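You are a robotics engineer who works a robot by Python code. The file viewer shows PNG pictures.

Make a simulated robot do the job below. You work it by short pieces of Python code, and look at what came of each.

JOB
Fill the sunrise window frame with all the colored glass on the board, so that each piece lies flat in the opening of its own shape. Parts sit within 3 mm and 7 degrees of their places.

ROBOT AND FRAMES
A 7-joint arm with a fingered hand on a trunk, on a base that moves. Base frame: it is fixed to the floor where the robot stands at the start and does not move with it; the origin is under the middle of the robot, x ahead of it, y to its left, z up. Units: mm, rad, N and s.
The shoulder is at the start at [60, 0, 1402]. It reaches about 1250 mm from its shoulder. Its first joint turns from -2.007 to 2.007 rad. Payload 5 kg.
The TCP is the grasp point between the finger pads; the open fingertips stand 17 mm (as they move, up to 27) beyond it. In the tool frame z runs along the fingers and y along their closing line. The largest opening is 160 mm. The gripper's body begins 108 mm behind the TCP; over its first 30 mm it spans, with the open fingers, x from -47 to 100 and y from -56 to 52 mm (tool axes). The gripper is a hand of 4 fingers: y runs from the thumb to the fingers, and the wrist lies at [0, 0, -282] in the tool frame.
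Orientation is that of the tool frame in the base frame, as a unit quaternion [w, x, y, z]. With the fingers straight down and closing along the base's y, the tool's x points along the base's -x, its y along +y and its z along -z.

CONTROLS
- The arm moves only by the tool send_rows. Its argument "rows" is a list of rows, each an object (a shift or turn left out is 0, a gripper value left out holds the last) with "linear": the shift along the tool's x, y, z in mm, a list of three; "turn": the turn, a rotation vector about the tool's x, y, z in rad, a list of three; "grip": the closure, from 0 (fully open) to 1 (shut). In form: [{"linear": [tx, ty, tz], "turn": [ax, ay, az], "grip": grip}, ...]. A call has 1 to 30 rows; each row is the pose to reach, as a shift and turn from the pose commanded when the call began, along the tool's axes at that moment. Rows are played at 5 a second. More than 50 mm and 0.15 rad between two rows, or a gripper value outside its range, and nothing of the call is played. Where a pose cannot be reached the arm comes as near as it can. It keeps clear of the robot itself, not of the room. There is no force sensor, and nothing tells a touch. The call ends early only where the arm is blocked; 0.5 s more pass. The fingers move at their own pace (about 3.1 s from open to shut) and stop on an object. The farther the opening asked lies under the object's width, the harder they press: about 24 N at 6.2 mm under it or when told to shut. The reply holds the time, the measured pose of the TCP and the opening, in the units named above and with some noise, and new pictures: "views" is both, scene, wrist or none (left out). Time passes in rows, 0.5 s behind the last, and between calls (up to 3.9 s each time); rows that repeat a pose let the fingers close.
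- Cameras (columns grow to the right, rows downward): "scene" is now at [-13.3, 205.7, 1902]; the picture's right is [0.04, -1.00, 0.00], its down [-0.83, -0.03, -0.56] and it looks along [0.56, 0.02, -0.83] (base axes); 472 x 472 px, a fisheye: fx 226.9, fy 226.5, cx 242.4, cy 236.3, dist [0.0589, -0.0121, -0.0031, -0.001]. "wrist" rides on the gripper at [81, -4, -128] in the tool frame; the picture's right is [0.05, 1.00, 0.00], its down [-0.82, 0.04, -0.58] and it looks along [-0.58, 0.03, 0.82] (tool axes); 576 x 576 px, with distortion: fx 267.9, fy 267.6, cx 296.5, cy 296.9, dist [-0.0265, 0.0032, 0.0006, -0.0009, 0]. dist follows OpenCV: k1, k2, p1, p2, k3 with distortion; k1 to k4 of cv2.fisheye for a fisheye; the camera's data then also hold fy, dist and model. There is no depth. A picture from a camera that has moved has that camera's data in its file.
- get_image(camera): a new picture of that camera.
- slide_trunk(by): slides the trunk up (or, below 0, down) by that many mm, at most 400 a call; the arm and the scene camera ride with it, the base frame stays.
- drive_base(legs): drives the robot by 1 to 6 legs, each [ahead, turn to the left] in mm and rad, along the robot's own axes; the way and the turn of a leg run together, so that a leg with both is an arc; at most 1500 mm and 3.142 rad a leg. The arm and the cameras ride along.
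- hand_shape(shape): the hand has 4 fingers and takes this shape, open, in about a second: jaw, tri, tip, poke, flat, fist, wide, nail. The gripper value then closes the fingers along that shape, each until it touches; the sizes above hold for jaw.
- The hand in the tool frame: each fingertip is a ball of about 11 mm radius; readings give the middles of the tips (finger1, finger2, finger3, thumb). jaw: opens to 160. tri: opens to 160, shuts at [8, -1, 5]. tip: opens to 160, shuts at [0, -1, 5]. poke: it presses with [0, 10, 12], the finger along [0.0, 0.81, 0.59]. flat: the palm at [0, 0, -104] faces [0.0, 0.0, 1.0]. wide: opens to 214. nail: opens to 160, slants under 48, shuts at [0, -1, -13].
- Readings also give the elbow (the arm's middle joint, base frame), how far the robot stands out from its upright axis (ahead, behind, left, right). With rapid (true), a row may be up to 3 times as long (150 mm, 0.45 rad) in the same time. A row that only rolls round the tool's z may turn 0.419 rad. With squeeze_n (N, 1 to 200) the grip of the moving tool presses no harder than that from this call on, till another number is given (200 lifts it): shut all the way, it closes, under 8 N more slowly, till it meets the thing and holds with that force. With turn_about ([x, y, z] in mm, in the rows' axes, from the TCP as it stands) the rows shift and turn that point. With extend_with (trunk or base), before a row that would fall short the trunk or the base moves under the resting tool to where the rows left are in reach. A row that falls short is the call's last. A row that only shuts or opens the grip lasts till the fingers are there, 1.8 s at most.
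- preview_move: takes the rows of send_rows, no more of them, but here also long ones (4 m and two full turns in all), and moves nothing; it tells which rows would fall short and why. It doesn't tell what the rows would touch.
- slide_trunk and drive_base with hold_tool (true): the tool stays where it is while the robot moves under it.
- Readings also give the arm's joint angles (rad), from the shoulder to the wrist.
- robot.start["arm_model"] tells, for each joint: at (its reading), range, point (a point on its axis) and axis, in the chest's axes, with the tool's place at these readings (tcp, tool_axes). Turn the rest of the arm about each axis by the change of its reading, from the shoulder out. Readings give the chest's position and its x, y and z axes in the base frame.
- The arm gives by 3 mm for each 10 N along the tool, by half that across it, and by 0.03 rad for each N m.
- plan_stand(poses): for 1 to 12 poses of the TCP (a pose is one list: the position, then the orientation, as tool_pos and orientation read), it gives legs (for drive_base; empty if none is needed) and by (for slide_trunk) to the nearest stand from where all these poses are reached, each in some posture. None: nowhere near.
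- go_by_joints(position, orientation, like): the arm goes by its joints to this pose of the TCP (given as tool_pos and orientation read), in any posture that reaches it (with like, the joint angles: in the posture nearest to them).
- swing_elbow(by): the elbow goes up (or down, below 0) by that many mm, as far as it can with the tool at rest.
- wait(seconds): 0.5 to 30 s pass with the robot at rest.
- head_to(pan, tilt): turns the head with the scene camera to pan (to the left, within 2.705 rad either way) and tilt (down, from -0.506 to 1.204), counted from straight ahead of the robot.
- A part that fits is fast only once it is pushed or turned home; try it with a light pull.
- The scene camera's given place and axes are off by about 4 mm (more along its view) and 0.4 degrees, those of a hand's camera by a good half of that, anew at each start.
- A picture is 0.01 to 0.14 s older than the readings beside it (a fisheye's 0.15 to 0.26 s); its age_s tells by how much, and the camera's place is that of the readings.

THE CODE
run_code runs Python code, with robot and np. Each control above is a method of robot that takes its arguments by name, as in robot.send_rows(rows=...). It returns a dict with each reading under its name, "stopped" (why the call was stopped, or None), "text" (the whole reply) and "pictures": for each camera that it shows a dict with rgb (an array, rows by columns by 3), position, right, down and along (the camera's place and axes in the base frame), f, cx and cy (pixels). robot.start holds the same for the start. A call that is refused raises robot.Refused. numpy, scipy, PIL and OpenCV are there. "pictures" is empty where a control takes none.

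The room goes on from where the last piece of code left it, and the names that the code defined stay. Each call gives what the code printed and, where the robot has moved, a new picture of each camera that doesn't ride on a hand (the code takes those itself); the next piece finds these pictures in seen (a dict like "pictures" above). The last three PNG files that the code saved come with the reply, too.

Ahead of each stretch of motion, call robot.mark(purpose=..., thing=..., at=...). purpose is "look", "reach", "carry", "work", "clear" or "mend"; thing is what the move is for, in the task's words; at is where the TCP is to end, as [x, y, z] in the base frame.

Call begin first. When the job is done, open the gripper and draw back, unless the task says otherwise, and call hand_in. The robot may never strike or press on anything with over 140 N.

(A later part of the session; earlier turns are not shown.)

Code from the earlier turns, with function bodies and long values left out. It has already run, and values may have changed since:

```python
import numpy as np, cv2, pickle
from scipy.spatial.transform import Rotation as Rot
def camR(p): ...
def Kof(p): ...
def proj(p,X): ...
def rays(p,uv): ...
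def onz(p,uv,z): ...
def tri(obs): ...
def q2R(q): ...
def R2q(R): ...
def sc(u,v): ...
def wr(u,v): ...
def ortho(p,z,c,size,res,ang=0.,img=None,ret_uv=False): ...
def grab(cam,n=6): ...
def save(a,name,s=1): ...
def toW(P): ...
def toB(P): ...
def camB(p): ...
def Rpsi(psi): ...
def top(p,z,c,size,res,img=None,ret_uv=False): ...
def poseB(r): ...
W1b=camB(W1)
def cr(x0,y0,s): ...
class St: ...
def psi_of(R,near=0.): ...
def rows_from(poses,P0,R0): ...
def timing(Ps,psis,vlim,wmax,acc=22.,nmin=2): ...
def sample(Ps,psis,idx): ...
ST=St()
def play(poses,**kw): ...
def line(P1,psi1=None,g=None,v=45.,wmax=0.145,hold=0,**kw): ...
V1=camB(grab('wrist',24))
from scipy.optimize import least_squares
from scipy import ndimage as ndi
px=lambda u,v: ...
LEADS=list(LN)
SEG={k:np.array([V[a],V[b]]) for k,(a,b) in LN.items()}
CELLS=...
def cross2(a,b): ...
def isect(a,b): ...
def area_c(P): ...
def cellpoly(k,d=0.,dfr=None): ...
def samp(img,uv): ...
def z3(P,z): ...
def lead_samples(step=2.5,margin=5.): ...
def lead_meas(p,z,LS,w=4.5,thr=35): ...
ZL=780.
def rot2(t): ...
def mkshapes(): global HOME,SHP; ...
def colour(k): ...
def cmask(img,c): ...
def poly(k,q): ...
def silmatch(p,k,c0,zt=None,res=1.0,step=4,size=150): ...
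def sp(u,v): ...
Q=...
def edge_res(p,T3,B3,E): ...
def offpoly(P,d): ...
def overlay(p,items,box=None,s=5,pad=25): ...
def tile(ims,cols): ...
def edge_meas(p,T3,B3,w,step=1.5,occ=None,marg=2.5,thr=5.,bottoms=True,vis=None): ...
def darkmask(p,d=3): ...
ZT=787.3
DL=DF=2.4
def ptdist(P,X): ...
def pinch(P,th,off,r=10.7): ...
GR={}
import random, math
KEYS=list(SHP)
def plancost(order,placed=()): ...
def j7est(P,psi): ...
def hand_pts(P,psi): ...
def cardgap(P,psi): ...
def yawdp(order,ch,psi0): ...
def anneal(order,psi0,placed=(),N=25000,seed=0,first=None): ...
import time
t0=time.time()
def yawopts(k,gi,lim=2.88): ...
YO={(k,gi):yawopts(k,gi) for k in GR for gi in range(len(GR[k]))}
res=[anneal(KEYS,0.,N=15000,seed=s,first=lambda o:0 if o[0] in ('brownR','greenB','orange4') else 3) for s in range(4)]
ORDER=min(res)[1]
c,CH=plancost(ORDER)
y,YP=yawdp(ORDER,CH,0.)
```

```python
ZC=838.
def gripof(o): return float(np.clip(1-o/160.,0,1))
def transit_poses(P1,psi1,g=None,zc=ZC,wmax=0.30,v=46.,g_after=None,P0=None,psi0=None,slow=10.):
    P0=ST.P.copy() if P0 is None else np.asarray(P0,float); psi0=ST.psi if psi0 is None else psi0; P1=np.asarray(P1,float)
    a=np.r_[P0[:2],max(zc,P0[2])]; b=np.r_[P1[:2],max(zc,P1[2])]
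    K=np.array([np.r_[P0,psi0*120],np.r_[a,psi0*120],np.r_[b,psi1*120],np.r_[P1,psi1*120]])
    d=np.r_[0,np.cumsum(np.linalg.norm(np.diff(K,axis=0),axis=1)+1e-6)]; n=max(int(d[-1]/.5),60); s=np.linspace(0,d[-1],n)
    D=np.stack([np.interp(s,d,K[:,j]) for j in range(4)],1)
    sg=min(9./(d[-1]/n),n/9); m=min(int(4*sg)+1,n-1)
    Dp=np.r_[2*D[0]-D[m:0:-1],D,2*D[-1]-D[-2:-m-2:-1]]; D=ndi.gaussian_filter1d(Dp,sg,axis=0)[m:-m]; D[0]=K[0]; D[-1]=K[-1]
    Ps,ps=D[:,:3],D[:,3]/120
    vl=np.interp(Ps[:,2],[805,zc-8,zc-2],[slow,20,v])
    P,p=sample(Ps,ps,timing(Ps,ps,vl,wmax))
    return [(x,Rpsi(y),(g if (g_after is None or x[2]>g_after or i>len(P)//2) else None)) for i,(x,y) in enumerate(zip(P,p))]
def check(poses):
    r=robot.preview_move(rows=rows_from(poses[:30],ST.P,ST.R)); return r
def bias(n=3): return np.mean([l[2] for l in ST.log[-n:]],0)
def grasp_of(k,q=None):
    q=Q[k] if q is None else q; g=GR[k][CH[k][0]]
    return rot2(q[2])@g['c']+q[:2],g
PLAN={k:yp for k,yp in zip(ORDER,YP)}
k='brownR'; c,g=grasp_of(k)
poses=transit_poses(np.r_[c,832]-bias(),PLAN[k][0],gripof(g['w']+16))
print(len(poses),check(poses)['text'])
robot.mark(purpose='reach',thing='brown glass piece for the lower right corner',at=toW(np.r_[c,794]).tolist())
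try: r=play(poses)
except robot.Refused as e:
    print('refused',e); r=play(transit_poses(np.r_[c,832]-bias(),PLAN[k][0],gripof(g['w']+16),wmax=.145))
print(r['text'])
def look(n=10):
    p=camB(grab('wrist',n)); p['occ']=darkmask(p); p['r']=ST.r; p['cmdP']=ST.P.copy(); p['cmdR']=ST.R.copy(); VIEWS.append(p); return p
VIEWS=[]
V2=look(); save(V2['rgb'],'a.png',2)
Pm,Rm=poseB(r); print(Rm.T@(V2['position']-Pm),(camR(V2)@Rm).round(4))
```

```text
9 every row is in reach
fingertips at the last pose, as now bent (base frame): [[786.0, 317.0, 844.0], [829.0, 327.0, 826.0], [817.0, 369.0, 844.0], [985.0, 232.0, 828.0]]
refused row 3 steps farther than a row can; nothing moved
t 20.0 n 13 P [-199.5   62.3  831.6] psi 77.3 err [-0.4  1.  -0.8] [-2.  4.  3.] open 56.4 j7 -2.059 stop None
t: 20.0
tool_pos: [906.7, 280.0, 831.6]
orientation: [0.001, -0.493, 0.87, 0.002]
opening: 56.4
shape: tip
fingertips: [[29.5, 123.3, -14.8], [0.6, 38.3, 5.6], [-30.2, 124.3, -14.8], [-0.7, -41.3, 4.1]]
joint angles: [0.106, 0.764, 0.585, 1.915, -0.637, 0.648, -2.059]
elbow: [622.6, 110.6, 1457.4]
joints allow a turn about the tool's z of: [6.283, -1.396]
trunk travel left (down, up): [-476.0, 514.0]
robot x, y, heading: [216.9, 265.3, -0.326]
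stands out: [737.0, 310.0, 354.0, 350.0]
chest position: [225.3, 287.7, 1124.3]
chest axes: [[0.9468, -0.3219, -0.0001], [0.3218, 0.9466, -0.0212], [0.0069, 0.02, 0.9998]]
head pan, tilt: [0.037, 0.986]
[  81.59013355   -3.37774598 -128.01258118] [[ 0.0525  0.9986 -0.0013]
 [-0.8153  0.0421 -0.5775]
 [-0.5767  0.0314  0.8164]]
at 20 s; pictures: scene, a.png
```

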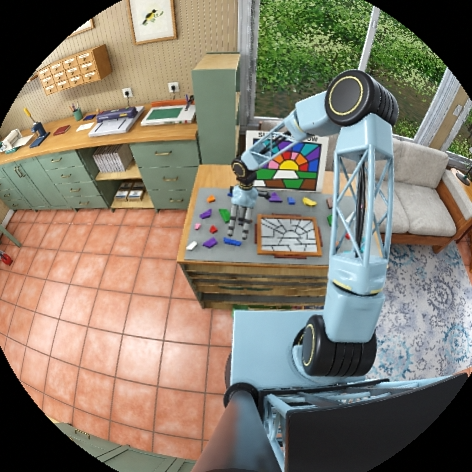

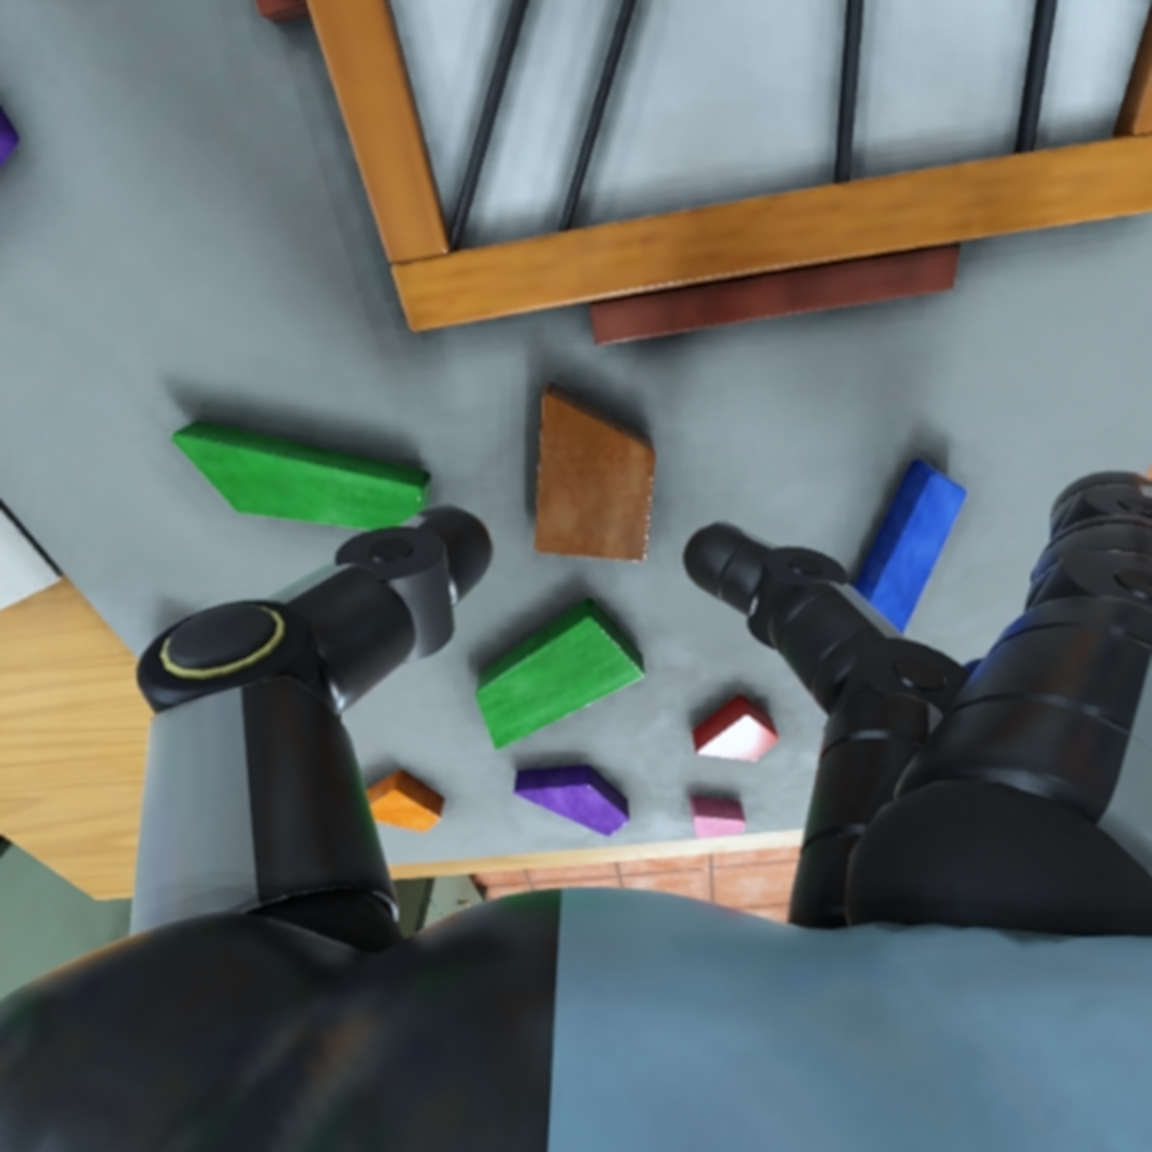

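```python
V2b=look(16); V2=V2b; VIEWS=[V2]
RC=np.array([[0.0525,0.9986,-0.0005],[-0.8150,0.0422,-0.5780],[-0.5772,0.0310,0.8160]]); u_,s_,vt_=np.linalg.svd(RC); RC=u_@vt_
TC=np.array([81.3,-4.0,-128.2])
def toolcam(p,dt=np.zeros(3),dr=np.zeros(3)):
    """the camera in the tool frame"""
    q=dict(p); R=RC@Rot.from_rotvec(dr).as_matrix().T; q['position']=TC+dt; q['right'],q['down'],q['along']=R; return q
def sphere_sil(p,c,r,n=72):
    d=c-p['position']; D=np.linalg.norm(d); d/=D; a=np.cross(d,[0,1,0]); a/=np.linalg.norm(a); b=np.cross(d,a)
    t=np.linspace(0,2*np.pi,n,endpoint=False); s=r/D
    return c-d*r*s+r*np.sqrt(1-s*s)*(np.outer(np.cos(t),a)+np.outer(np.sin(t),b))
ims=[]
for p,tips in ((V1,[[0,90,5.6],[0,-92.7,4.2]]),(V2,[[0,38.3,5.6],[0,-41.0,4.1]])):
    q=toolcam(p)
    for c in tips:
        S=sphere_sil(q,np.array(c,float),11.); ims.append(overlay(q,[(S,None,None)],s=8,pad=18))
save(tile(ims,2),'a.png')
save(top(V2,ZL,(-110,20),(140,230),0.2),'b.png')
for nm,p in (('W1',W1b),('V1',V1),('V2',V2)): print(nm,p['position'])
```

```text
W1 [ 352.81309751 -159.27780205 1160.7       ]
V1 [   3.94438655  -65.71454797 1062.4       ]
V2 [-118.5560709    48.13894527  959.3       ]
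at 20 s; pictures: a.png, b.png
```

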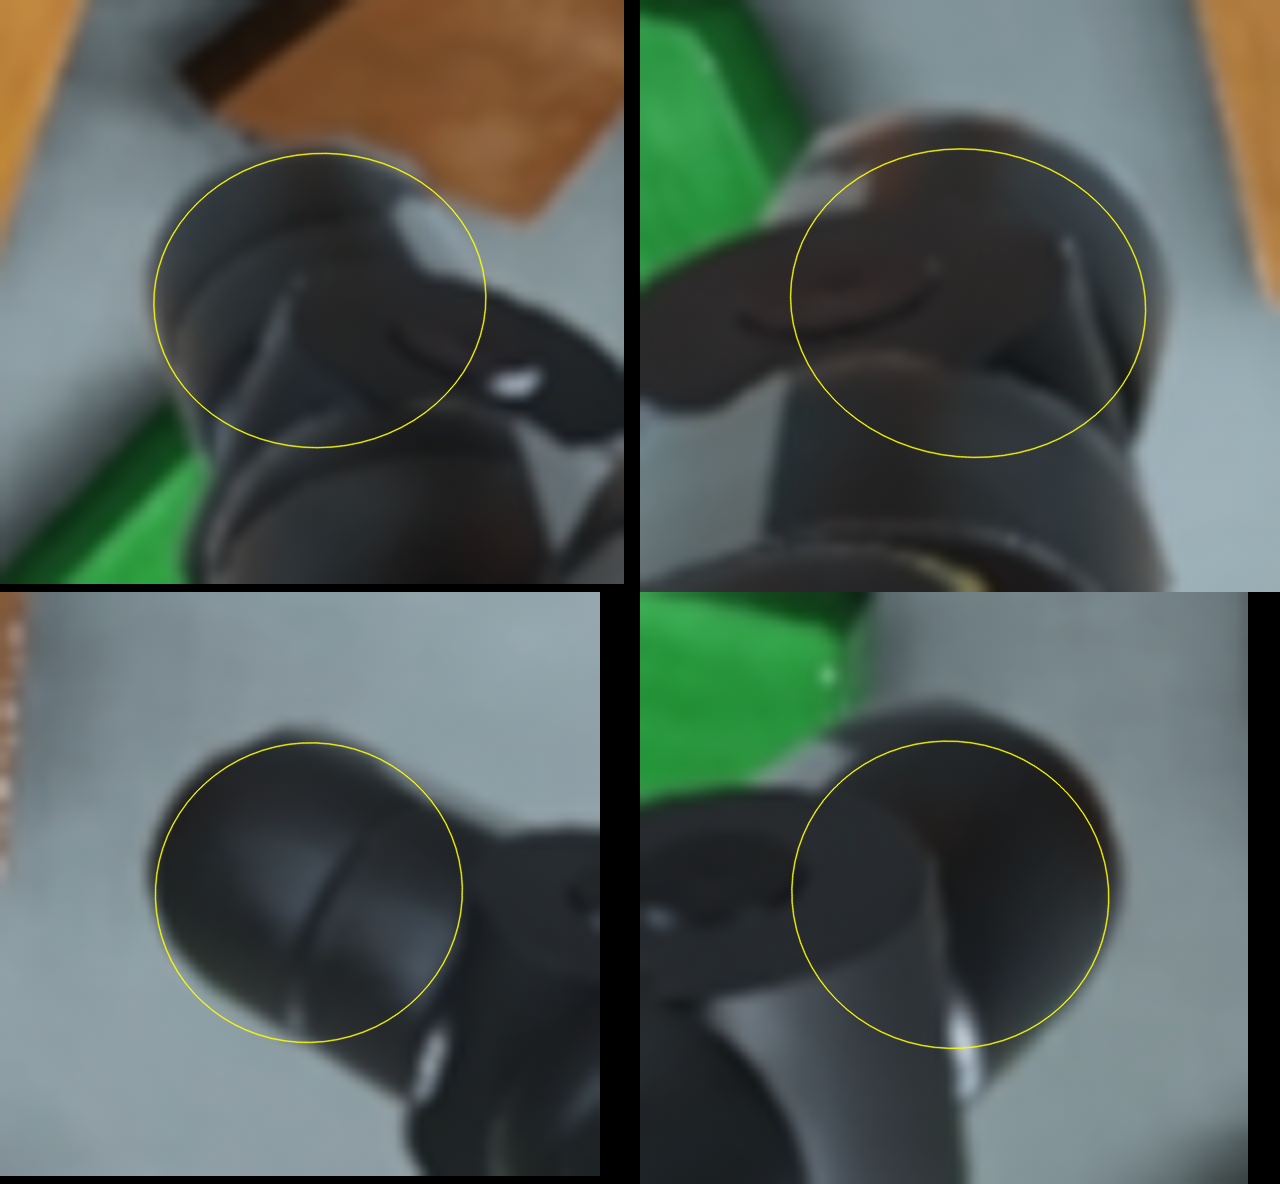

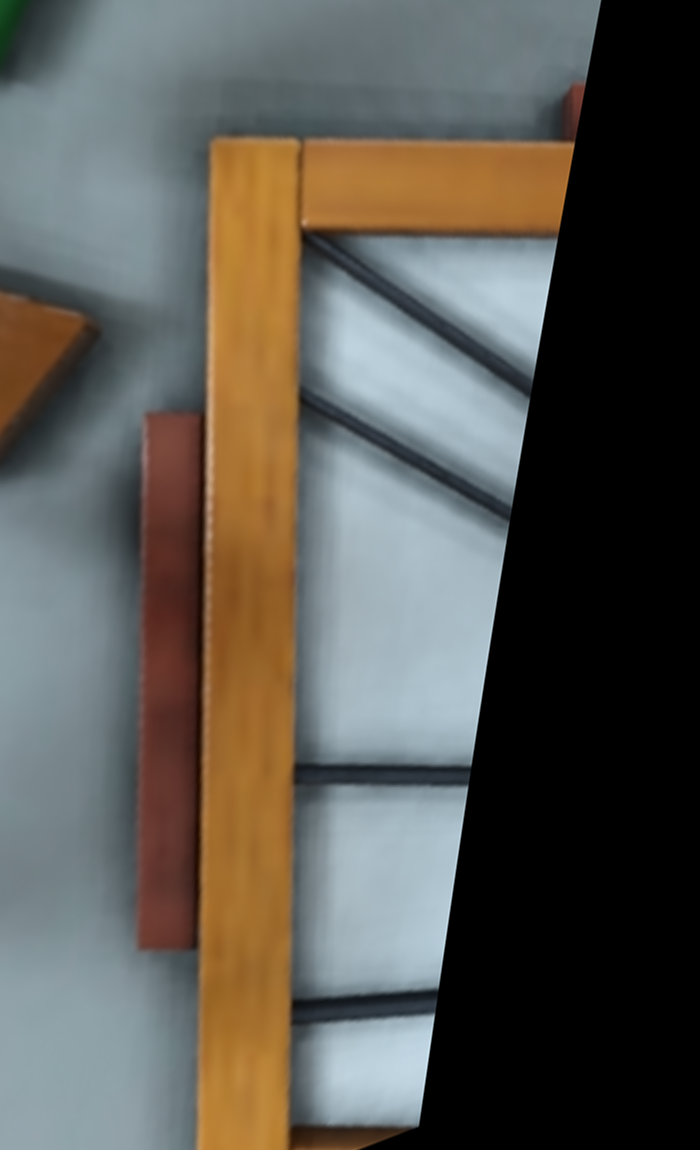

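```python
def adj(p,dt,dr,vt=np.zeros(3),vr=np.zeros(3)):
    """mount correction dt, dr (tool axes), then a correction of this view (board axes)"""
    Rn=camR(p); Rt=Rn.T@RC      # tool axes in the board frame
    Rv=Rot.from_rotvec(vr).as_matrix()
    q=dict(p); q['position']=p['position']+Rt@dt+vt
    R=(Rv@Rt@Rot.from_rotvec(dr).as_matrix()@RC.T).T
    q['right'],q['down'],q['along']=R
    q['Rt']=Rv@Rt; q['Pt']=q['position']-q['Rt']@(TC+dt)
    return q
def chroma(p):
    if 'chr' not in p:
        im=p['rgb']; p['chr']=np.dstack([im[...,0]-im[...,2],(im[...,1]-im[...,2])*.5,im.mean(-1)*.15])
    q=dict(p); q['rgb']=p['chr']; return q
FR=np.array([2.0,-1.5,np.radians(-.8),250.,180.,18.,783.5,778.3])  # x,y,turn,inner w,h,bar,top,floor
def frame_polys(F):
    sq=np.array([[-1,-1],[1,-1],[1,1],[-1,1.]]); I=(sq*F[3:5]/2)@rot2(F[2]).T+F[:2]; O=(sq*(F[3:5]/2+F[5]))@rot2(F[2]).T+F[:2]
    I=I[::-1]
    return (z3(I,F[6]),z3(I,F[7])),(z3(O,F[6]),z3(O,775.3))
def frame_meas(p,F,w,vis=None):
    out=[]
    for n,(T,B) in enumerate(frame_polys(F)):
        E=edge_meas(chroma(p),T,B,w,step=3.,occ=p['occ'],marg=6,thr=8,vis=vis)
        C=p['position']; keep=np.zeros(len(E),bool)
        for i in range(4):
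            a,b=T[i],T[(i+1)%4]; nr=np.cross(b-a,[0,0,1.]); facing=(C-a)@nr>0; m=E[:,0]==i
            if not facing: keep|=m
            elif n==0: keep|=m&((E[:,1]==1)|(E[:,7]==.5))
        out.append(E[keep])
    return out
def frame_res(p,F,Es): return np.concatenate([edge_res(p,T,B,E)*E[:,7] for (T,B),E in zip(frame_polys(F),Es)])
def lead_res(p,z,SG,keys,uv):
    if len(uv)==0: return np.zeros(0)
    X=onz(p,uv,z); A=np.array([SG[k][0] for k in keys]); B=np.array([SG[k][1] for k in keys]); T=(B-A)/np.linalg.norm(B-A,axis=1)[:,None]
    return cross2(T,X[:,:2]-A)*p['f']/np.linalg.norm(X-p['position'],axis=1)
CAL=dict(dt=np.zeros(3),dr=np.zeros(3))
def prism(k,q,z,th=12.): P=poly(k,q); return z3(P,z),z3(P,z-th)
def bundle(views,pieces,its=(3.,2.,1.5),verbose=True):
    """views: raw pictures; pieces: per view the names of loose pieces to use"""
    global ZL,ZT,FR,SEG
    pk=sorted(set(sum(pieces,[]))); nv=len(views)
    for p in views: p.setdefault('vc',np.zeros(6))
    for w in its:
        LS=lead_samples(2.5); obs=[]
        for p,ks in zip(views,pieces):
            q=adj(p,CAL['dt'],CAL['dr'],p['vc'][:3],p['vc'][3:]); vis=p.get('visf')
            idx,uv,off,wid=lead_meas(q,ZL,LS,5.5)
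            if len(idx):
                ok=np.abs(off)<w+.5
                if vis is not None: ok&=vis(q,True)(onz(q,uv,ZL))
                idx,uv=idx[ok],uv[ok]
            obs.append(([LS[i][0] for i in idx],uv,frame_meas(q,FR,w+1,vis and vis(q,False)),{k:edge_meas(q,*prism(k,Q[k],ZT),w+1,step=2.5,occ=p['occ']) for k in ks}))
        def unpack(x):
            SG={}
            for i,k in enumerate(LEADS):
                a,b=SEG[k]; t=(b-a)/np.linalg.norm(b-a); n=np.array([-t[1],t[0]]); SG[k]=np.array([a+n*x[16+2*i],b+n*x[17+2*i]])
            o=16+2*len(LEADS)
            return x[:3],x[3:6],x[6],x[7],x[8:16],SG,x[o:o+6*nv].reshape(nv,6),dict(zip(pk,x[o+6*nv:].reshape(-1,3)))
        def f(x,parts=False):
            dt,dr,zl,zt,F,SG,vc,qq=unpack(x); R=[];Pr=[]
            for p,v,(lk,uv,Ef,Ep) in zip(views,vc,obs):
                q=adj(p,dt,dr,v[:3],v[3:])
                R+=[lead_res(q,zl,SG,lk,uv),frame_res(q,F,Ef)*.6,np.concatenate([np.zeros(0)]+[edge_res(q,*prism(k,qq[k],zt),E)*E[:,7]*.7 for k,E in Ep.items()])]
                Pr+=[v[:3]/.35,v[3:]/.0012]
            if parts: return R
            R=np.concatenate(R); R=np.sign(R)*np.sqrt(2*.3**2*(np.sqrt(1+(R/.3)**2)-1))/.6
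            return np.concatenate([R,dt/2.,dr/.004,x[16:16+2*len(LEADS)]/3,(F-FR)/[5,5,.1,5,5,2,3,3]]+Pr+[(qq[k]-Q[k])/[20,20,.5] for k in pk])
        x0=np.concatenate([CAL['dt'],CAL['dr'],[ZL,ZT],FR,np.zeros(2*len(LEADS))]+[p['vc'] for p in views]+[Q[k] for k in pk])
        s=least_squares(f,x0,x_scale='jac',max_nfev=12)
        dt,dr,ZL,ZT,FR,SG,vc,qq=unpack(s.x); FR=FR.copy(); CAL['dt'],CAL['dr']=dt.copy(),dr.copy(); SEG.update(SG)
        for p,v in zip(views,vc): p['vc']=v.copy()
        for k in pk: Q[k]=qq[k].copy()
    sd=np.sqrt(np.diag(np.linalg.pinv(s.jac.T@s.jac)))
    if verbose:
        print('dt',dt.round(2),sd[:3].round(2),'dr',(dr*1e3).round(1),(sd[3:6]*1e3).round(1)); print('ZL %.2f ZT %.2f'%(ZL,ZT),sd[6:8].round(2),'FR',FR.round(3))
        R=f(s.x,True)
        for i,p in enumerate(views): print(i,p['vc'][:3].round(2),(p['vc'][3:]*1e3).round(1),[(len(r_),round(float(np.median(np.abs(r_))),2) if len(r_) else 0) for r_ in R[3*i:3*i+3]])
    return obs
for k in ['greenL','greenR','blueL','brownR','red2','purpleR','pink3']:
    m=silmatch(V2,k,Q[k][:2],step=3)[:2]; print(k,Q[k][:2].round(),round(np.degrees(Q[k][2])),[(round(a,2),b[:2].round(),round(np.degrees(b[2]))) for a,b in m])
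    if k in ('greenL','blueL','purpleR'): Q[k]=m[0][1]
obs=bundle([W1b,V1,V2],[['orange4','tealR','tealL','whiteM','red5','greenB'],['orange4','purpleL','blueT','yellow','brownR','greenR'],['brownR','greenR','greenL']],its=(4,2.5,1.5))
q=adj(V2,CAL['dt'],CAL['dr'],V2['vc'][:3],V2['vc'][3:])
save(overlay(q,[(*pp,E) for pp,E in zip(frame_polys(FR),obs[2][2])]+[(*prism(k,Q[k],ZT),E) for k,E in obs[2][3].items()],box=[60,0,576,400],s=3),'a.png')
```

```text
greenL [-287.   92.] 119 [(np.float64(0.97), array([-287.,   95.]), 117), (np.float64(0.81), array([-287.,   94.]), -60)]
greenR [-179.  160.] -113 [(np.float64(0.92), array([-178.,  159.]), -111), (np.float64(0.78), array([-177.,  161.]), 66)]
blueL [-251.  -54.] 20 [(np.float64(0.73), array([-244.,  -55.]), -156), (np.float64(0.72), array([-242.,  -56.]), 21)]
brownR [-198.   62.] 165 [(np.float64(0.95), array([-197.,   62.]), 165), (np.float64(0.8), array([-197.,   62.]), -21)]
red2 [-338.    9.] -48 [(np.float64(0.37), array([-329.,   17.]), 96), (np.float64(0.36), array([-329.,   16.]), -144)]
purpleR [-380.   96.] 0 [(np.float64(0.92), array([-382.,   99.]), -3), (np.float64(0.73), array([-380.,  103.]), 177)]
pink3 [-413.   23.] -8 [(np.float64(0.83), array([-417.,   25.]), 6), (np.float64(0.75), array([-417.,   24.]), -162)]
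dt [ 0.59 -0.53  0.25] [0.55 0.52 1.48] dr [ 0.  -2.9  0.1] [1.2 1.5 1.7]
ZL 780.89 ZT 787.48 [1.5  1.51] FR [ 2.86300e+00 -2.08600e+00 -1.40000e-02  2.48617e+02  1.78419e+02
  1.72150e+01  7.85104e+02  7.80475e+02]
0 [-0.17  0.07 -0.03] [-0.1  0.4 -0.3] [(188, 0.07), (92, 0.06), (400, 0.07)]
1 [ 0.14 -0.12  0.01] [-0.2 -0.4  0.7] [(459, 0.08), (503, 0.06), (453, 0.11)]
2 [-0.02  0.05  0.01] [ 0.2  0.6 -0.5] [(51, 0.12), (103, 0.09), (220, 0.2)]
code14:54: RuntimeWarning: invalid value encountered in cast
  f=lambda uv: np.round(((uv-[x0,y0]+.5)*s-.5)*16).astype(np.int32)
at 20 s; pictures: a.png
```

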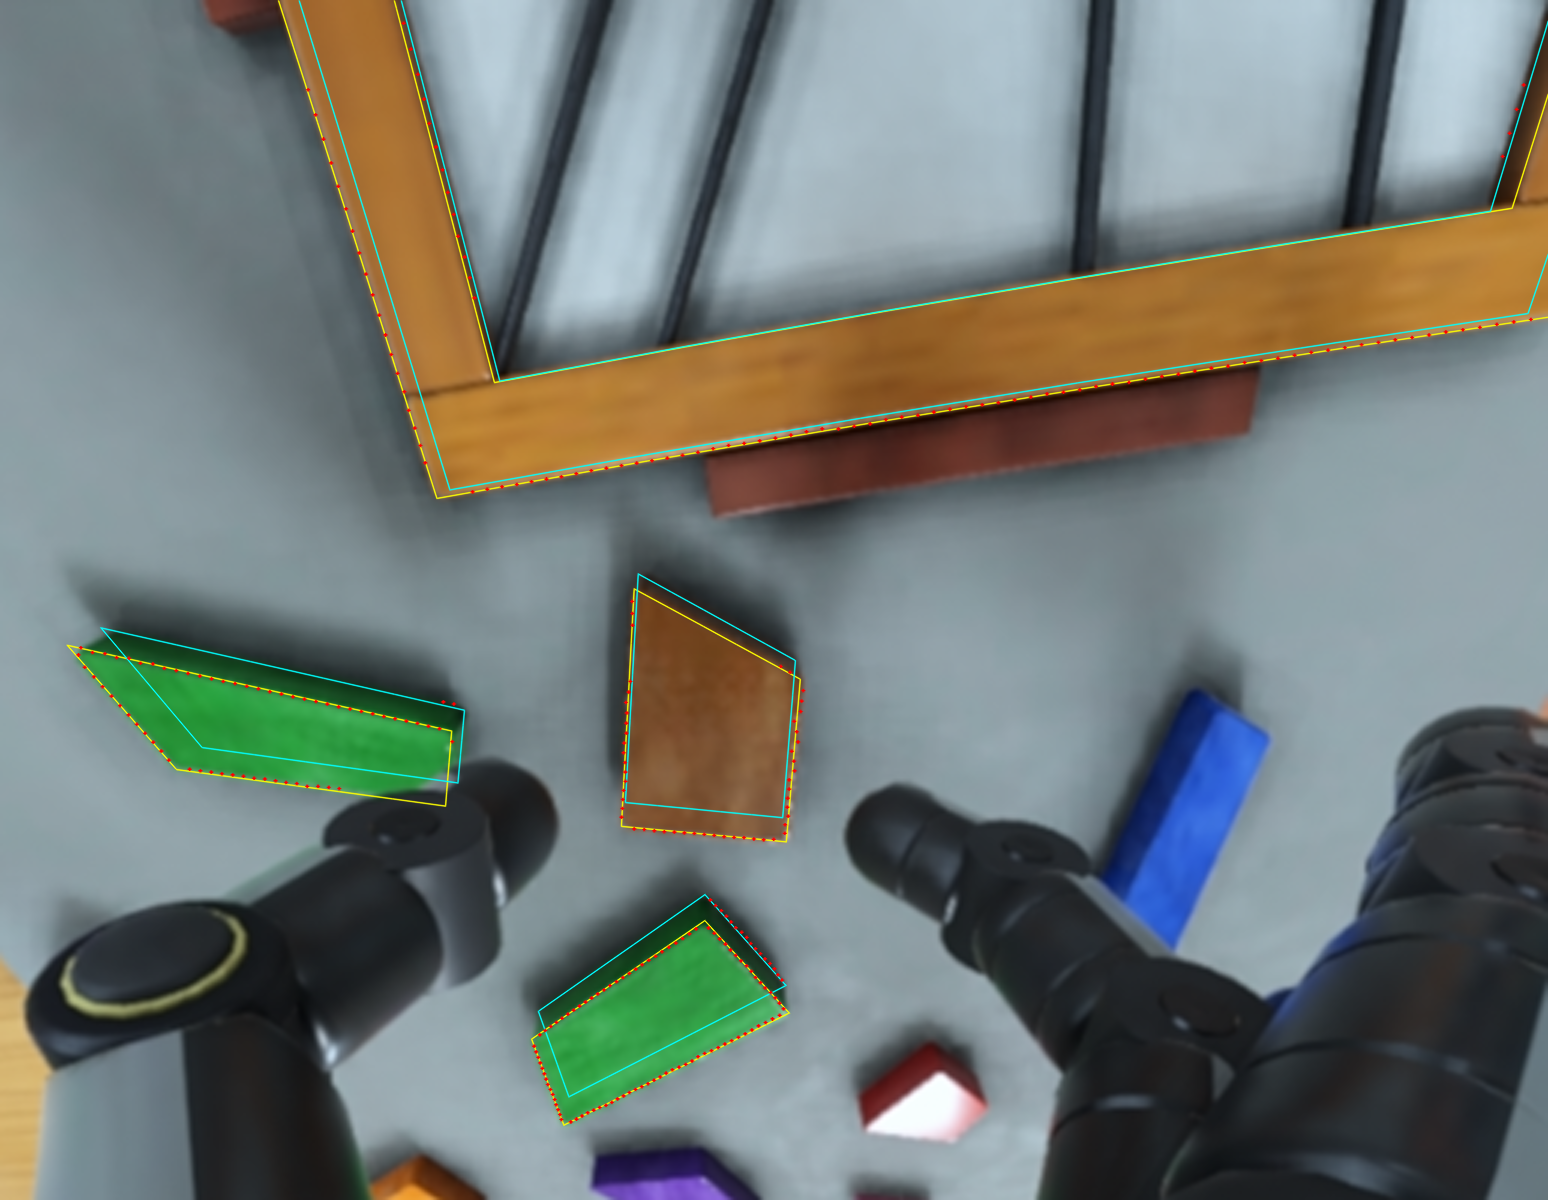

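```python
def cam(p): return adj(p,CAL['dt'],CAL['dr'],p.get('vc',np.zeros(6))[:3],p.get('vc',np.zeros(6))[3:])
def setframe():
    I=frame_polys(FR)[0][0][::-1,:2]   # BL,BR,TR,TL
    SEG['bot']=I[[0,1]]; SEG['right']=I[[1,2]]; SEG['top']=I[[3,2]]; SEG['left']=I[[0,3]]
setframe()
# lead cross-section from apparent widths
rows=[]
for p in (V1,V2):
    q=cam(p); LS=lead_samples(2.); idx,uv,off,wid=lead_meas(q,ZL,LS,5.5); X=onz(q,uv,ZL)
    for k in LEADS:
        m=np.array([LS[i][0]==k for i in idx])
        if m.sum()<4: continue
        t=SEG[k][1]-SEG[k][0]; t/=np.linalg.norm(t); d=X[m]-q['position']
        rows.append((p is V2,np.mean(np.abs(cross2(t,d[:,:2]))/-d[:,2]),np.median(wid[m]),k))
print([(k,round(a,2),round(b,2)) for v,a,b,k in rows if v])
A=np.array([(a,b) for v,a,b,k in rows if not v]); print('V1 width = h*tan + w',np.polyfit(A[:,0],A[:,1],1))
def fingermask(p,grow=1.5):
    tips=np.array(p['r']['fingertips']); q=toolcam(p,CAL['dt'],CAL['dr']); m=np.zeros((576,576),np.uint8)
    def caps(pts):
        for (a,ra),(b,rb) in zip(pts[:-1],pts[1:]):
            S=np.r_[proj(q,sphere_sil(q,np.array(a,float),ra+grow,24)),proj(q,sphere_sil(q,np.array(b,float),rb+grow,24))]
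            cv2.fillConvexPoly(m,cv2.convexHull(np.round(S).astype(np.int32)),1)
    f,t=tips[1],tips[3]; yf,yt=f[1],t[1]
    caps([((0,yf,f[2]),11.5),((0,yf+.22*(100-yf),f[2]-22),14),((0,yf+.36*(100-yf),f[2]-50),15),((0,52,-100),16)])
    caps([((0,yt,t[2]),12.5),((0,yt-.16*(100+yt),t[2]-24),17),((0,yt-.42*(100+yt),t[2]-62),20),((0,-62,-100),22)])
    caps([((30,123,-14),13),((30,95,-55),16),((30,50,-105),20)])
    m[435:]=1
    return m>0
V2['occ']=fingermask(V2); V1['r']=dict(fingertips=[[30,122,-12],[0,90,5.6],[-30,122,-12],[0,-92.7,4.2]])
im=V2['rgb'].copy(); im[V2['occ']&~ndi.binary_erosion(V2['occ'])]=(255,255,0); save(im,'a.png',2)
items=[(V1,k) for k in ['orange4','purpleL','blueT','yellow']]+[(V2,k) for k in ('brownR','greenL','greenR')]+[(W1b,k) for k in ('tealR','tealL','red5','orange4','whiteM')]
for it in range(3):
    mkshapes(); Es=[edge_meas(cam(p),*prism(k,Q[k],ZT),3 if it==0 else 1.5,occ=p['occ']) for p,k in items]
    def f(x):
        R=[]
        for n,((p,k),E) in enumerate(zip(items,Es)):
            qq=x[3+3*n:6+3*n]; P=(cellpoly(k,x[0],x[1])-HOME[k])@rot2(qq[2]).T+qq[:2]
            R.append(edge_res(cam(p),z3(P,ZT),z3(P,ZT-x[2]),E)*E[:,7])
        return np.concatenate(R)
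    s=least_squares(f,np.r_[DL,DF,12,np.concatenate([Q[k] for p,k in items])],loss='soft_l1',f_scale=.3,x_scale='jac')
    DL,DF=s.x[:2]; print(s.x[:3].round(2),np.median(np.abs(s.fun)))
    for n,(p,k) in enumerate(items): Q[k]=s.x[3+3*n:6+3*n].copy()
mkshapes()
```

```text
[('H', np.float64(0.38), np.float64(4.17)), ('Lo', np.float64(0.64), np.float64(4.88)), ('dg1', np.float64(0.18), np.float64(4.0)), ('ray1', np.float64(0.03), np.float64(3.26))]
V1 width = h*tan + w [1.49214959 2.92483159]
[ 2.41  1.6  12.79] 0.13105914208374755
[ 2.44  1.45 12.81] 0.11947569303539018
[ 2.44  1.41 12.83] 0.11911609955892065
at 20 s; pictures: a.png
```

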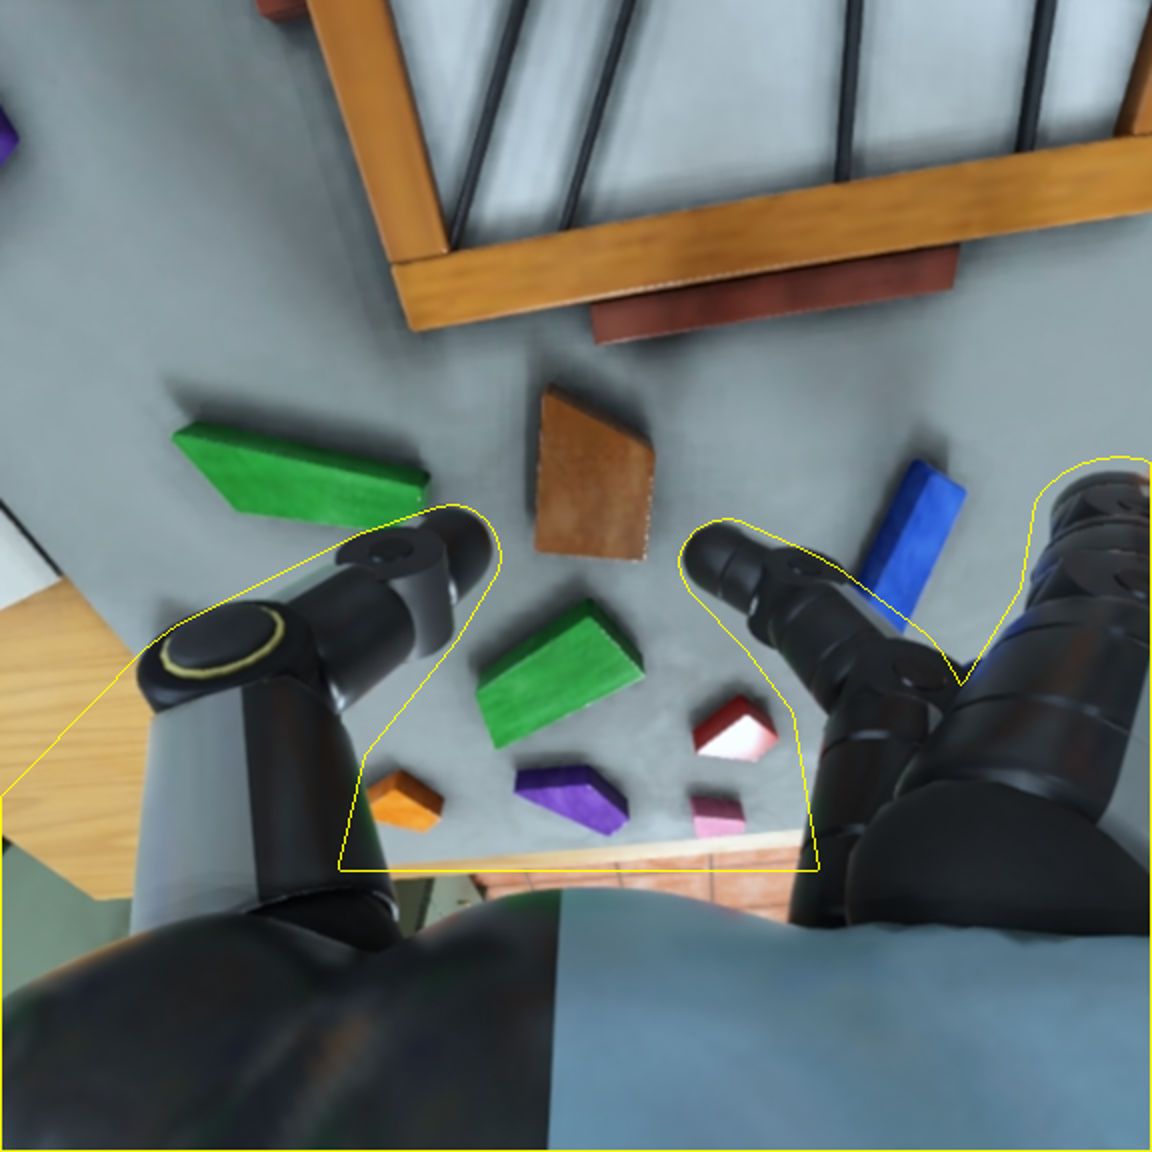

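```python
def regrasp_plan():
    for k in GR:
        for g in GR[k]:
            u=np.array([np.cos(g['th']),np.sin(g['th'])]); off=cross2(u,g['c'])
            c=[(pinch(SHP[k],g['th'],o),o) for o in off+np.arange(-1.5,1.51,.1)]
            c=[x for x in c if x[0]['edges']==g['edges']]
            if c and g['com']<.35: g.update(min(c,key=lambda x:x[0]['com'])[0])
            else: g.update(pinch(SHP[k],g['th'],off))
regrasp_plan()
PC=np.array([0,-1.,4.9])     # pinch centre in the tool frame
def fit_loose(p,k,ws=(5,3,2,1.5),z=None):
    q=cam(p); x=Q[k].copy(); z=ZT if z is None else z
    for w in ws:
        E=edge_meas(q,*prism(k,x,z),w,occ=p['occ'])
        x=least_squares(lambda y:np.r_[edge_res(q,*prism(k,y,z),E)*E[:,7],(y-x)*[.05,.05,1]],x,loss='soft_l1',f_scale=.3,x_scale=[1,1,.03]).x
    rs=edge_res(q,*prism(k,x,z),E)
    return x,E,float(np.median(np.abs(rs))),float((np.abs(rs)<.6).mean())
def wrap(a): return (a+np.pi)%(2*np.pi)-np.pi
def grasp_cmd(p,k,h):
    q=cam(p); c,g=grasp_of(k); psa=psi_of(q['Rt'],ST.psi)
    d=(g['th']+Q[k][2]-psa+np.pi/2)%np.pi-np.pi/2
    Rn=Rot.from_rotvec([0,0,d]).as_matrix()@q['Rt']
    want=np.r_[c,ZT+h]-Rn@PC
    return ST.P+(want-q['Pt']),ST.psi+d
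def descend_poses(P1,psi1,g=None,v=14.,first=.55):
    """side-step and turn in the first part of the way, then straight down"""
    s=np.linspace(0,1,200); h=np.clip(s/first,0,1); h=h*h*(3-2*h)
    Ps=np.c_[ST.P[:2]+np.outer(h,P1[:2]-ST.P[:2]),ST.P[2]+s*(P1[2]-ST.P[2])]; ps=ST.psi+h*(psi1-ST.psi)
    P,p=sample(Ps,ps,timing(Ps,ps,np.full(200,v),.1,acc=10.))
    return [(a,Rpsi(b),g) for a,b in zip(P,p)]
def look(n=10):
    p=camB(grab('wrist',n)); p['r']=ST.r; p['occ']=fingermask(p); p['cmdP']=ST.P.copy(); p['cmdR']=ST.R.copy(); VIEWS.append(p); return p
k='brownR'
x,E,med,inl=fit_loose(V2,k); print(x,Q[k],med,inl,len(E)); Q[k]=x
P1,ps1=grasp_cmd(V2,k,2.5); print(P1,np.degrees(ps1),ST.P)
poses=descend_poses(P1,ps1)
r=play(poses+[poses[-1],(P1,Rpsi(ps1),1.0)],squeeze_n=10)
print(r['fingertips'])
V3=look(); save(V3['rgb'][150:420,130:450],'a.png',4)
```

```text
[-197.16236839   62.07453761    2.88025436] [-197.1587381    61.99038696    2.88307452] 0.26431716787979886 0.7709923664122137 131
[-196.74372401   59.85604278  795.8559653 ] 76.8739607745533 [-199.02454104   61.3660314   832.4       ]
t 22.0 n 7 P [-196.8   60.4  796. ] psi 76.9 err [-0.1  0.5  0.1] [1. 1. 1.] open 47.1 j7 -2.016 stop None
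[[29.5, 123.3, -14.8], [-0.6, 33.3, 5.6], [-30.2, 124.3, -14.8], [-0.5, -36.7, 4.1]]
at 22 s; pictures: scene, a.png
```

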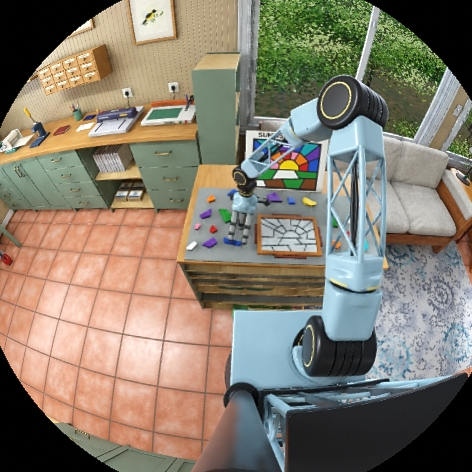

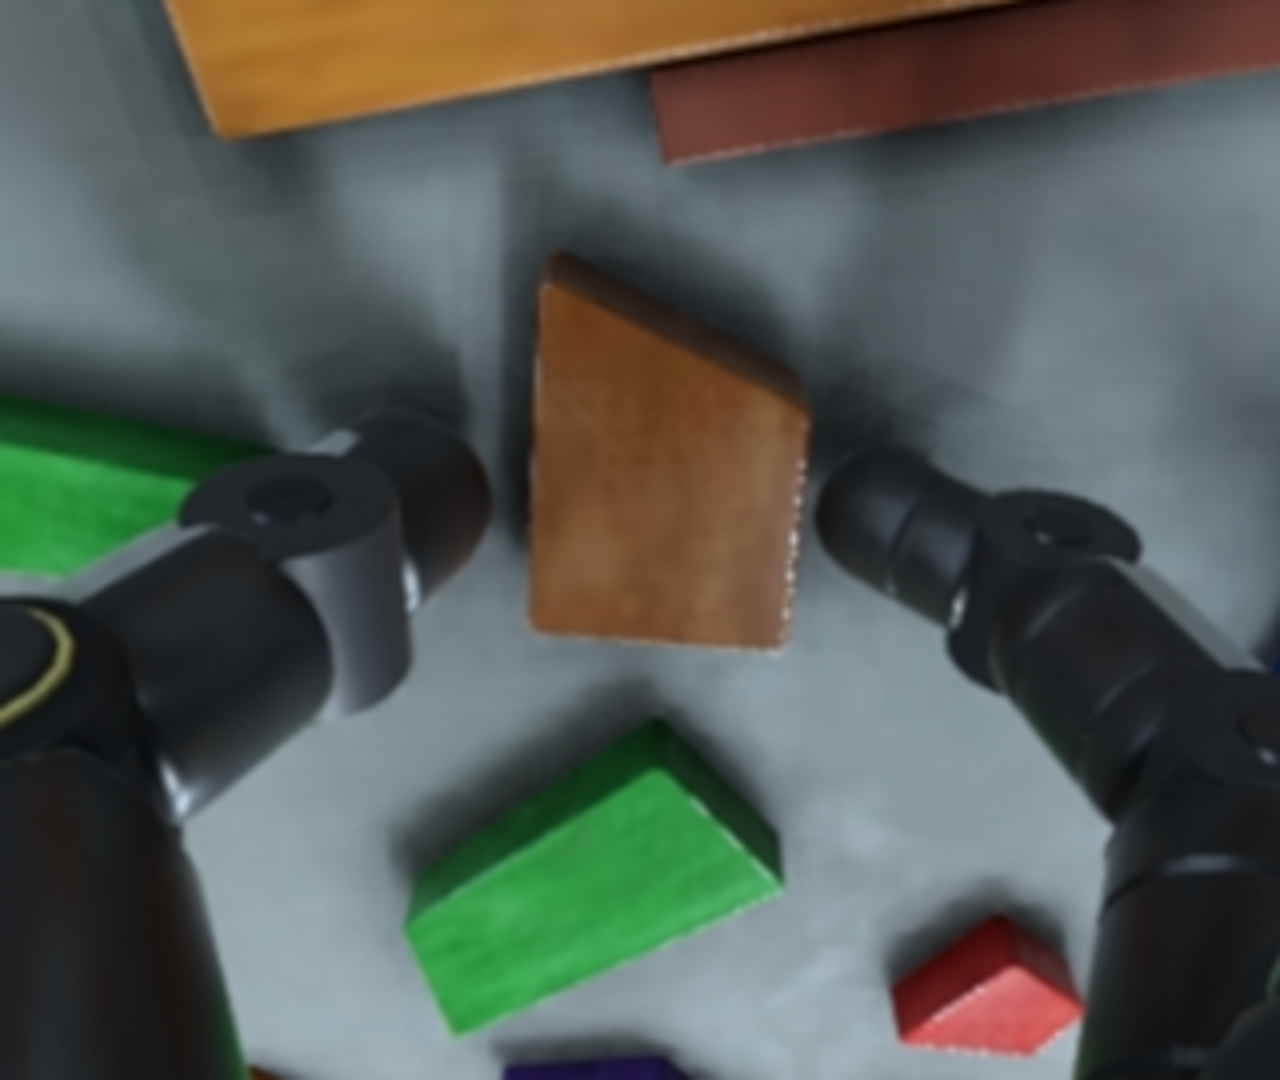

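```python
g_=robot.get_image(camera='wrist'); print(g_['text'],g_['taken'])
V3b=look(); save(V3b['rgb'][150:420,130:450],'a.png',4); print(V3b['position'],V3['position'])
```

```text
taken 
[-116.24874669   46.2717937   924.        ] [-116.24874669   46.2717937   924.        ]
at 22 s; pictures: a.png
```

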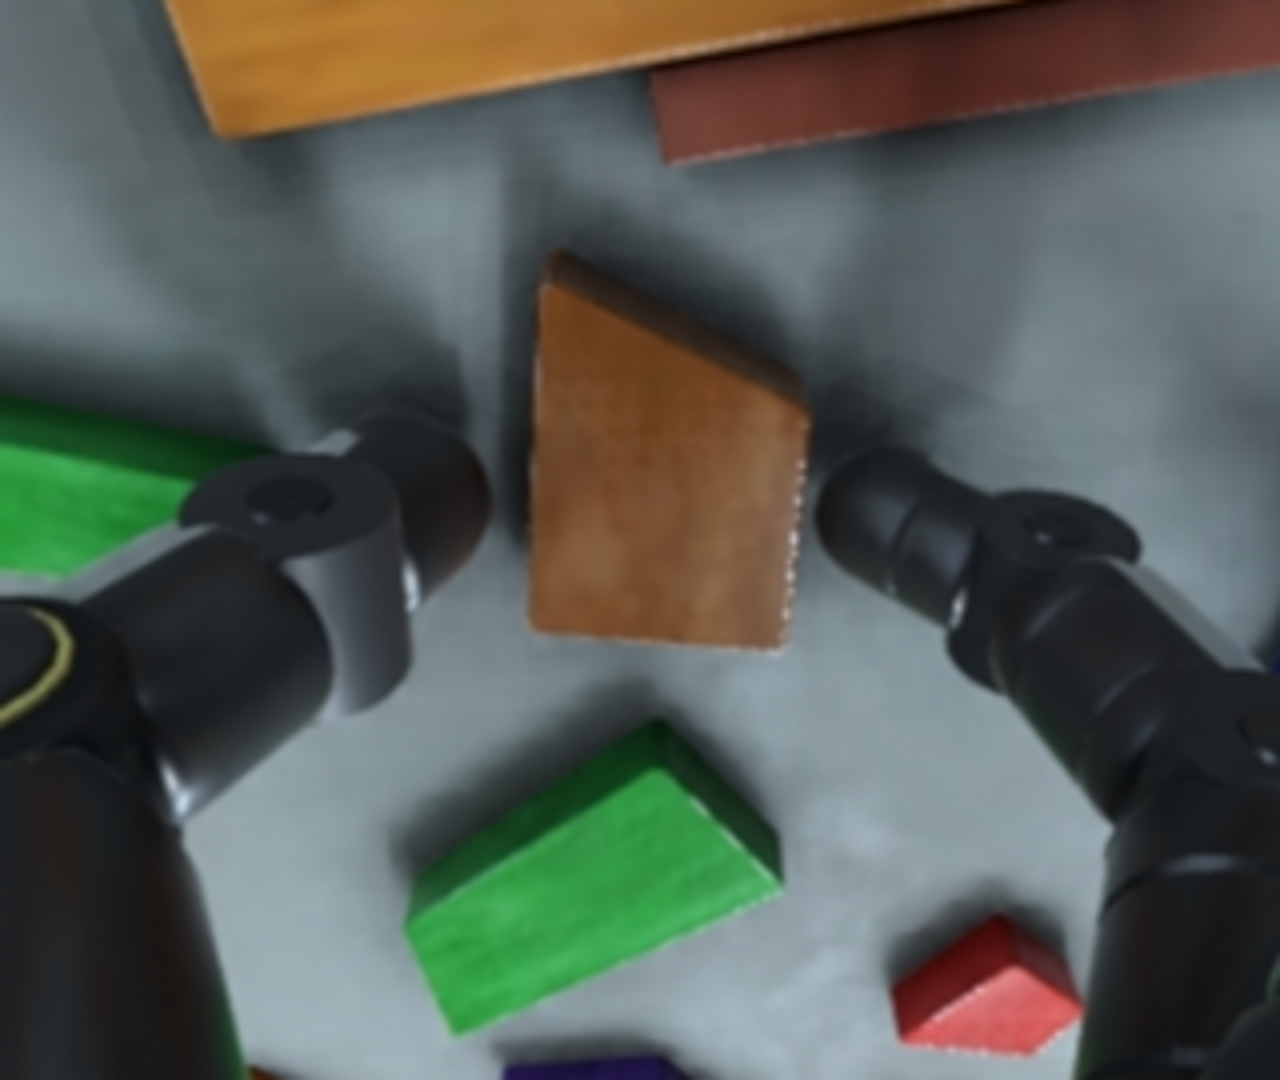

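```python
r=robot.wait(seconds=0.6); ST.r=r; print(r['t'],r['opening'],r['fingertips'],poseB(r)[0])
V4=look(); 
x,E,med,inl=fit_loose(V4,k); print(x-Q[k],med,inl,len(E))
x3,E3,med,inl=fit_loose(V3,k); print(x3-Q[k],med,inl,len(E))
save(overlay(cam(V4),[(*prism(k,x,ZT),E)],box=[190,170,400,350],s=6),'a.png')
```

```text
22.6 38.1 [[29.5, 123.3, -14.8], [-0.3, 31.6, 6.4], [-30.2, 124.3, -14.8], [0.5, -31.0, 4.1]] [-196.97301957   60.51966259  796.4       ]
[ 0.62593669  1.0541996  -0.00279664] 0.2813472162329306 0.6574074074074074 108
[ 0.44689383  0.40769641 -0.00114712] 0.28119576469138946 0.7293233082706767 108
at 23 s; pictures: scene, a.png
```

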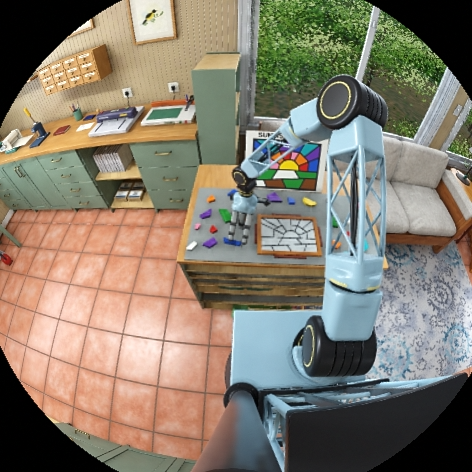

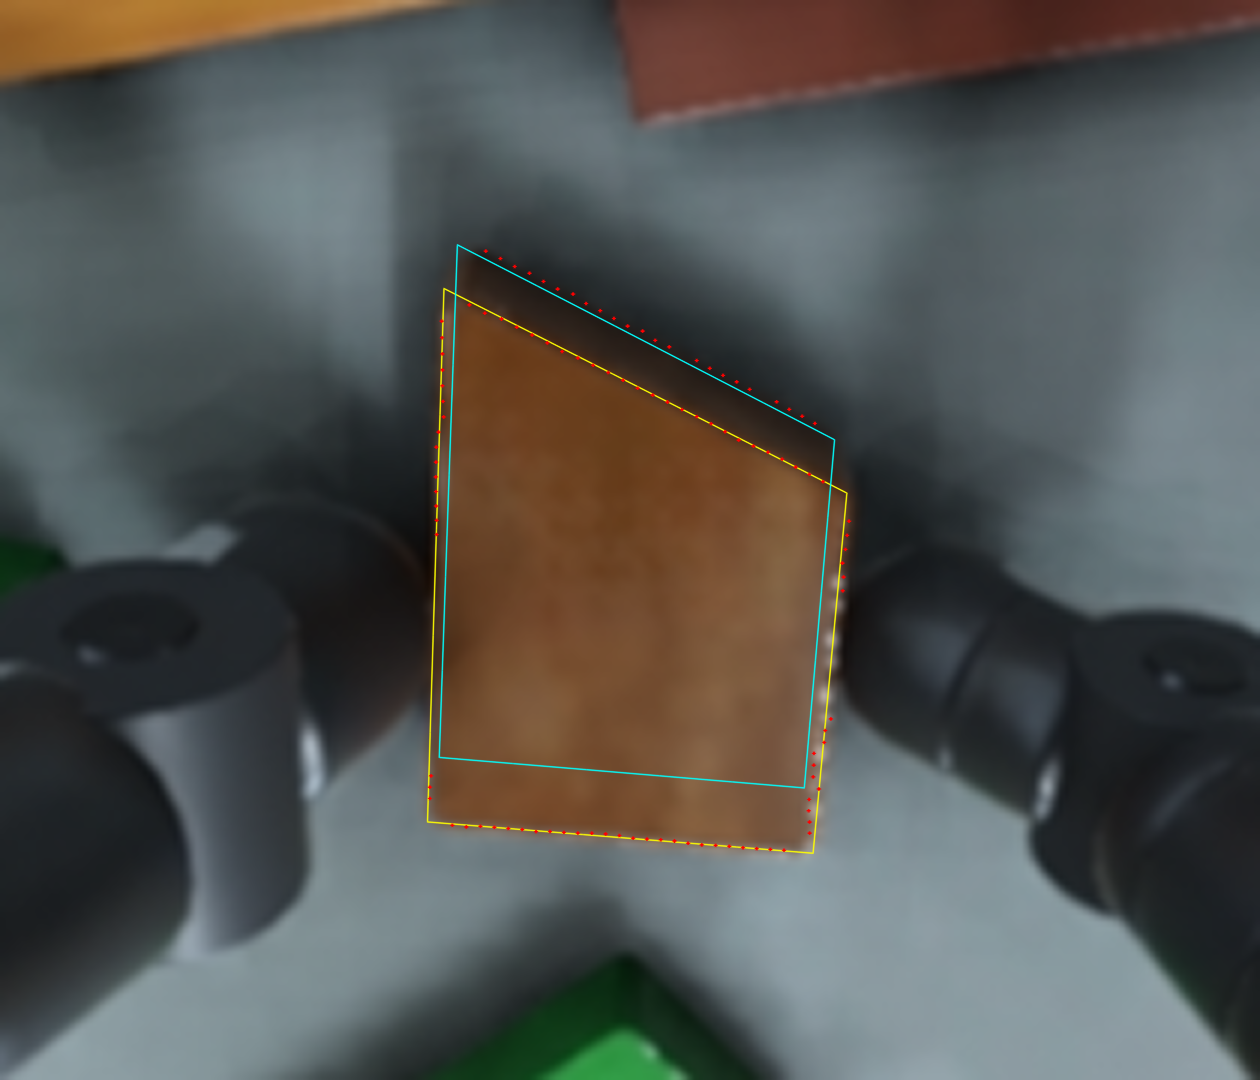

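```python
def tipfit(p,which,plot=False):
    """sphere fit to the inner outline of a fingertip; z from the readings"""
    q=toolcam(p,CAL['dt'],CAL['dr']); c=np.array(p['r']['fingertips'][which],float); c[0]=0; c[2]=5.6 if which==1 else 4.1; r0=11. if which==1 else 12.
    g=p['rgb'].mean(-1)
    for it in range(3):
        S=proj(q,sphere_sil(q,c,r0,120)); cc=proj(q,c); d=S-cc; d/=np.linalg.norm(d,axis=1)[:,None]
        inward=np.array([-1.,0]) if which==1 else np.array([1.,0]); sel=d@inward>.35
        o=np.arange(-6,6.01,.25); U=S[sel][:,None]+o[None,:,None]*d[sel][:,None]; G=samp(g,U); D=G[:,4:]-G[:,:-4]; m=D.argmax(1); ok=D.max(1)>6
        uv=U[np.arange(len(m)),m+2][ok]; ry=rays(q,uv)
        f=lambda x: np.r_[np.linalg.norm(np.cross(np.array([x[0],x[1],c[2]])-q['position'],ry),axis=1)-x[2],(x[2]-(11. if which==1 else 12.))*1.]
        s=least_squares(f,[c[0],c[1],r0],loss='soft_l1',f_scale=.3); c[:2]=s.x[:2]; r0=s.x[2]
    return c.round(2),round(r0,2),'inner y %.2f'%(c[1]-np.sign(c[1])*r0),int(ok.sum())
for nm,p in (('V1',V1),('V2',V2),('V3',V3),('V4',V4)):
    print(nm,p['r']['fingertips'][1],tipfit(p,1),p['r']['fingertips'][3],tipfit(p,3))
for p,xx in ((V3,x3),(V4,x)):
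    q=cam(p); c,g=grasp_of(k,xx); print('pinch middle in tool',q['Rt'].T@(np.r_[c,ZT]-q['Pt']),'w',g['w'],'Pt',q['Pt'],poseB(p['r'])[0])
```

```text
V1 [0, 90, 5.6] (array([ 0.62, 89.77,  5.6 ]), np.float64(11.78), 'inner y 77.99', 47) [0, -92.7, 4.2] (array([ -1.48, -97.63,   4.1 ]), np.float64(16.26), 'inner y -81.37', 42)
V2 [0.6, 38.3, 5.6] (array([ 1.79, 36.23,  5.6 ]), np.float64(10.05), 'inner y 26.17', 47) [-0.7, -41.3, 4.1] (array([  1.21, -42.48,   4.1 ]), np.float64(12.77), 'inner y -29.71', 46)
V3 [-0.6, 33.3, 5.6] (array([ 1.5 , 29.62,  5.6 ]), np.float64(8.82), 'inner y 20.81', 46) [-0.5, -36.7, 4.1] (array([  1.4 , -38.58,   4.1 ]), np.float64(12.73), 'inner y -25.85', 41)
V4 [-0.3, 31.6, 6.4] (array([ 2.19, 28.89,  5.6 ]), np.float64(10.44), 'inner y 18.46', 47) [0.5, -31.0, 4.1] (array([  2. , -31.6,   4.1]), np.float64(12.0), 'inner y -19.59', 39)
pinch middle in tool [ 0.04888836 -0.48085897  8.49287481] w 39.56633319474946 Pt [-196.56385145   61.06042156  795.96988466] [-196.81500216   60.36145229  796.        ]
pinch middle in tool [ 0.29045543 -0.98540087  8.93283809] w 39.56633319474946 Pt [-196.74492622   61.25433802  796.40771111] [-196.97301957   60.51966259  796.4       ]
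at 23 s; pictures: none, as the robot has not moved
```

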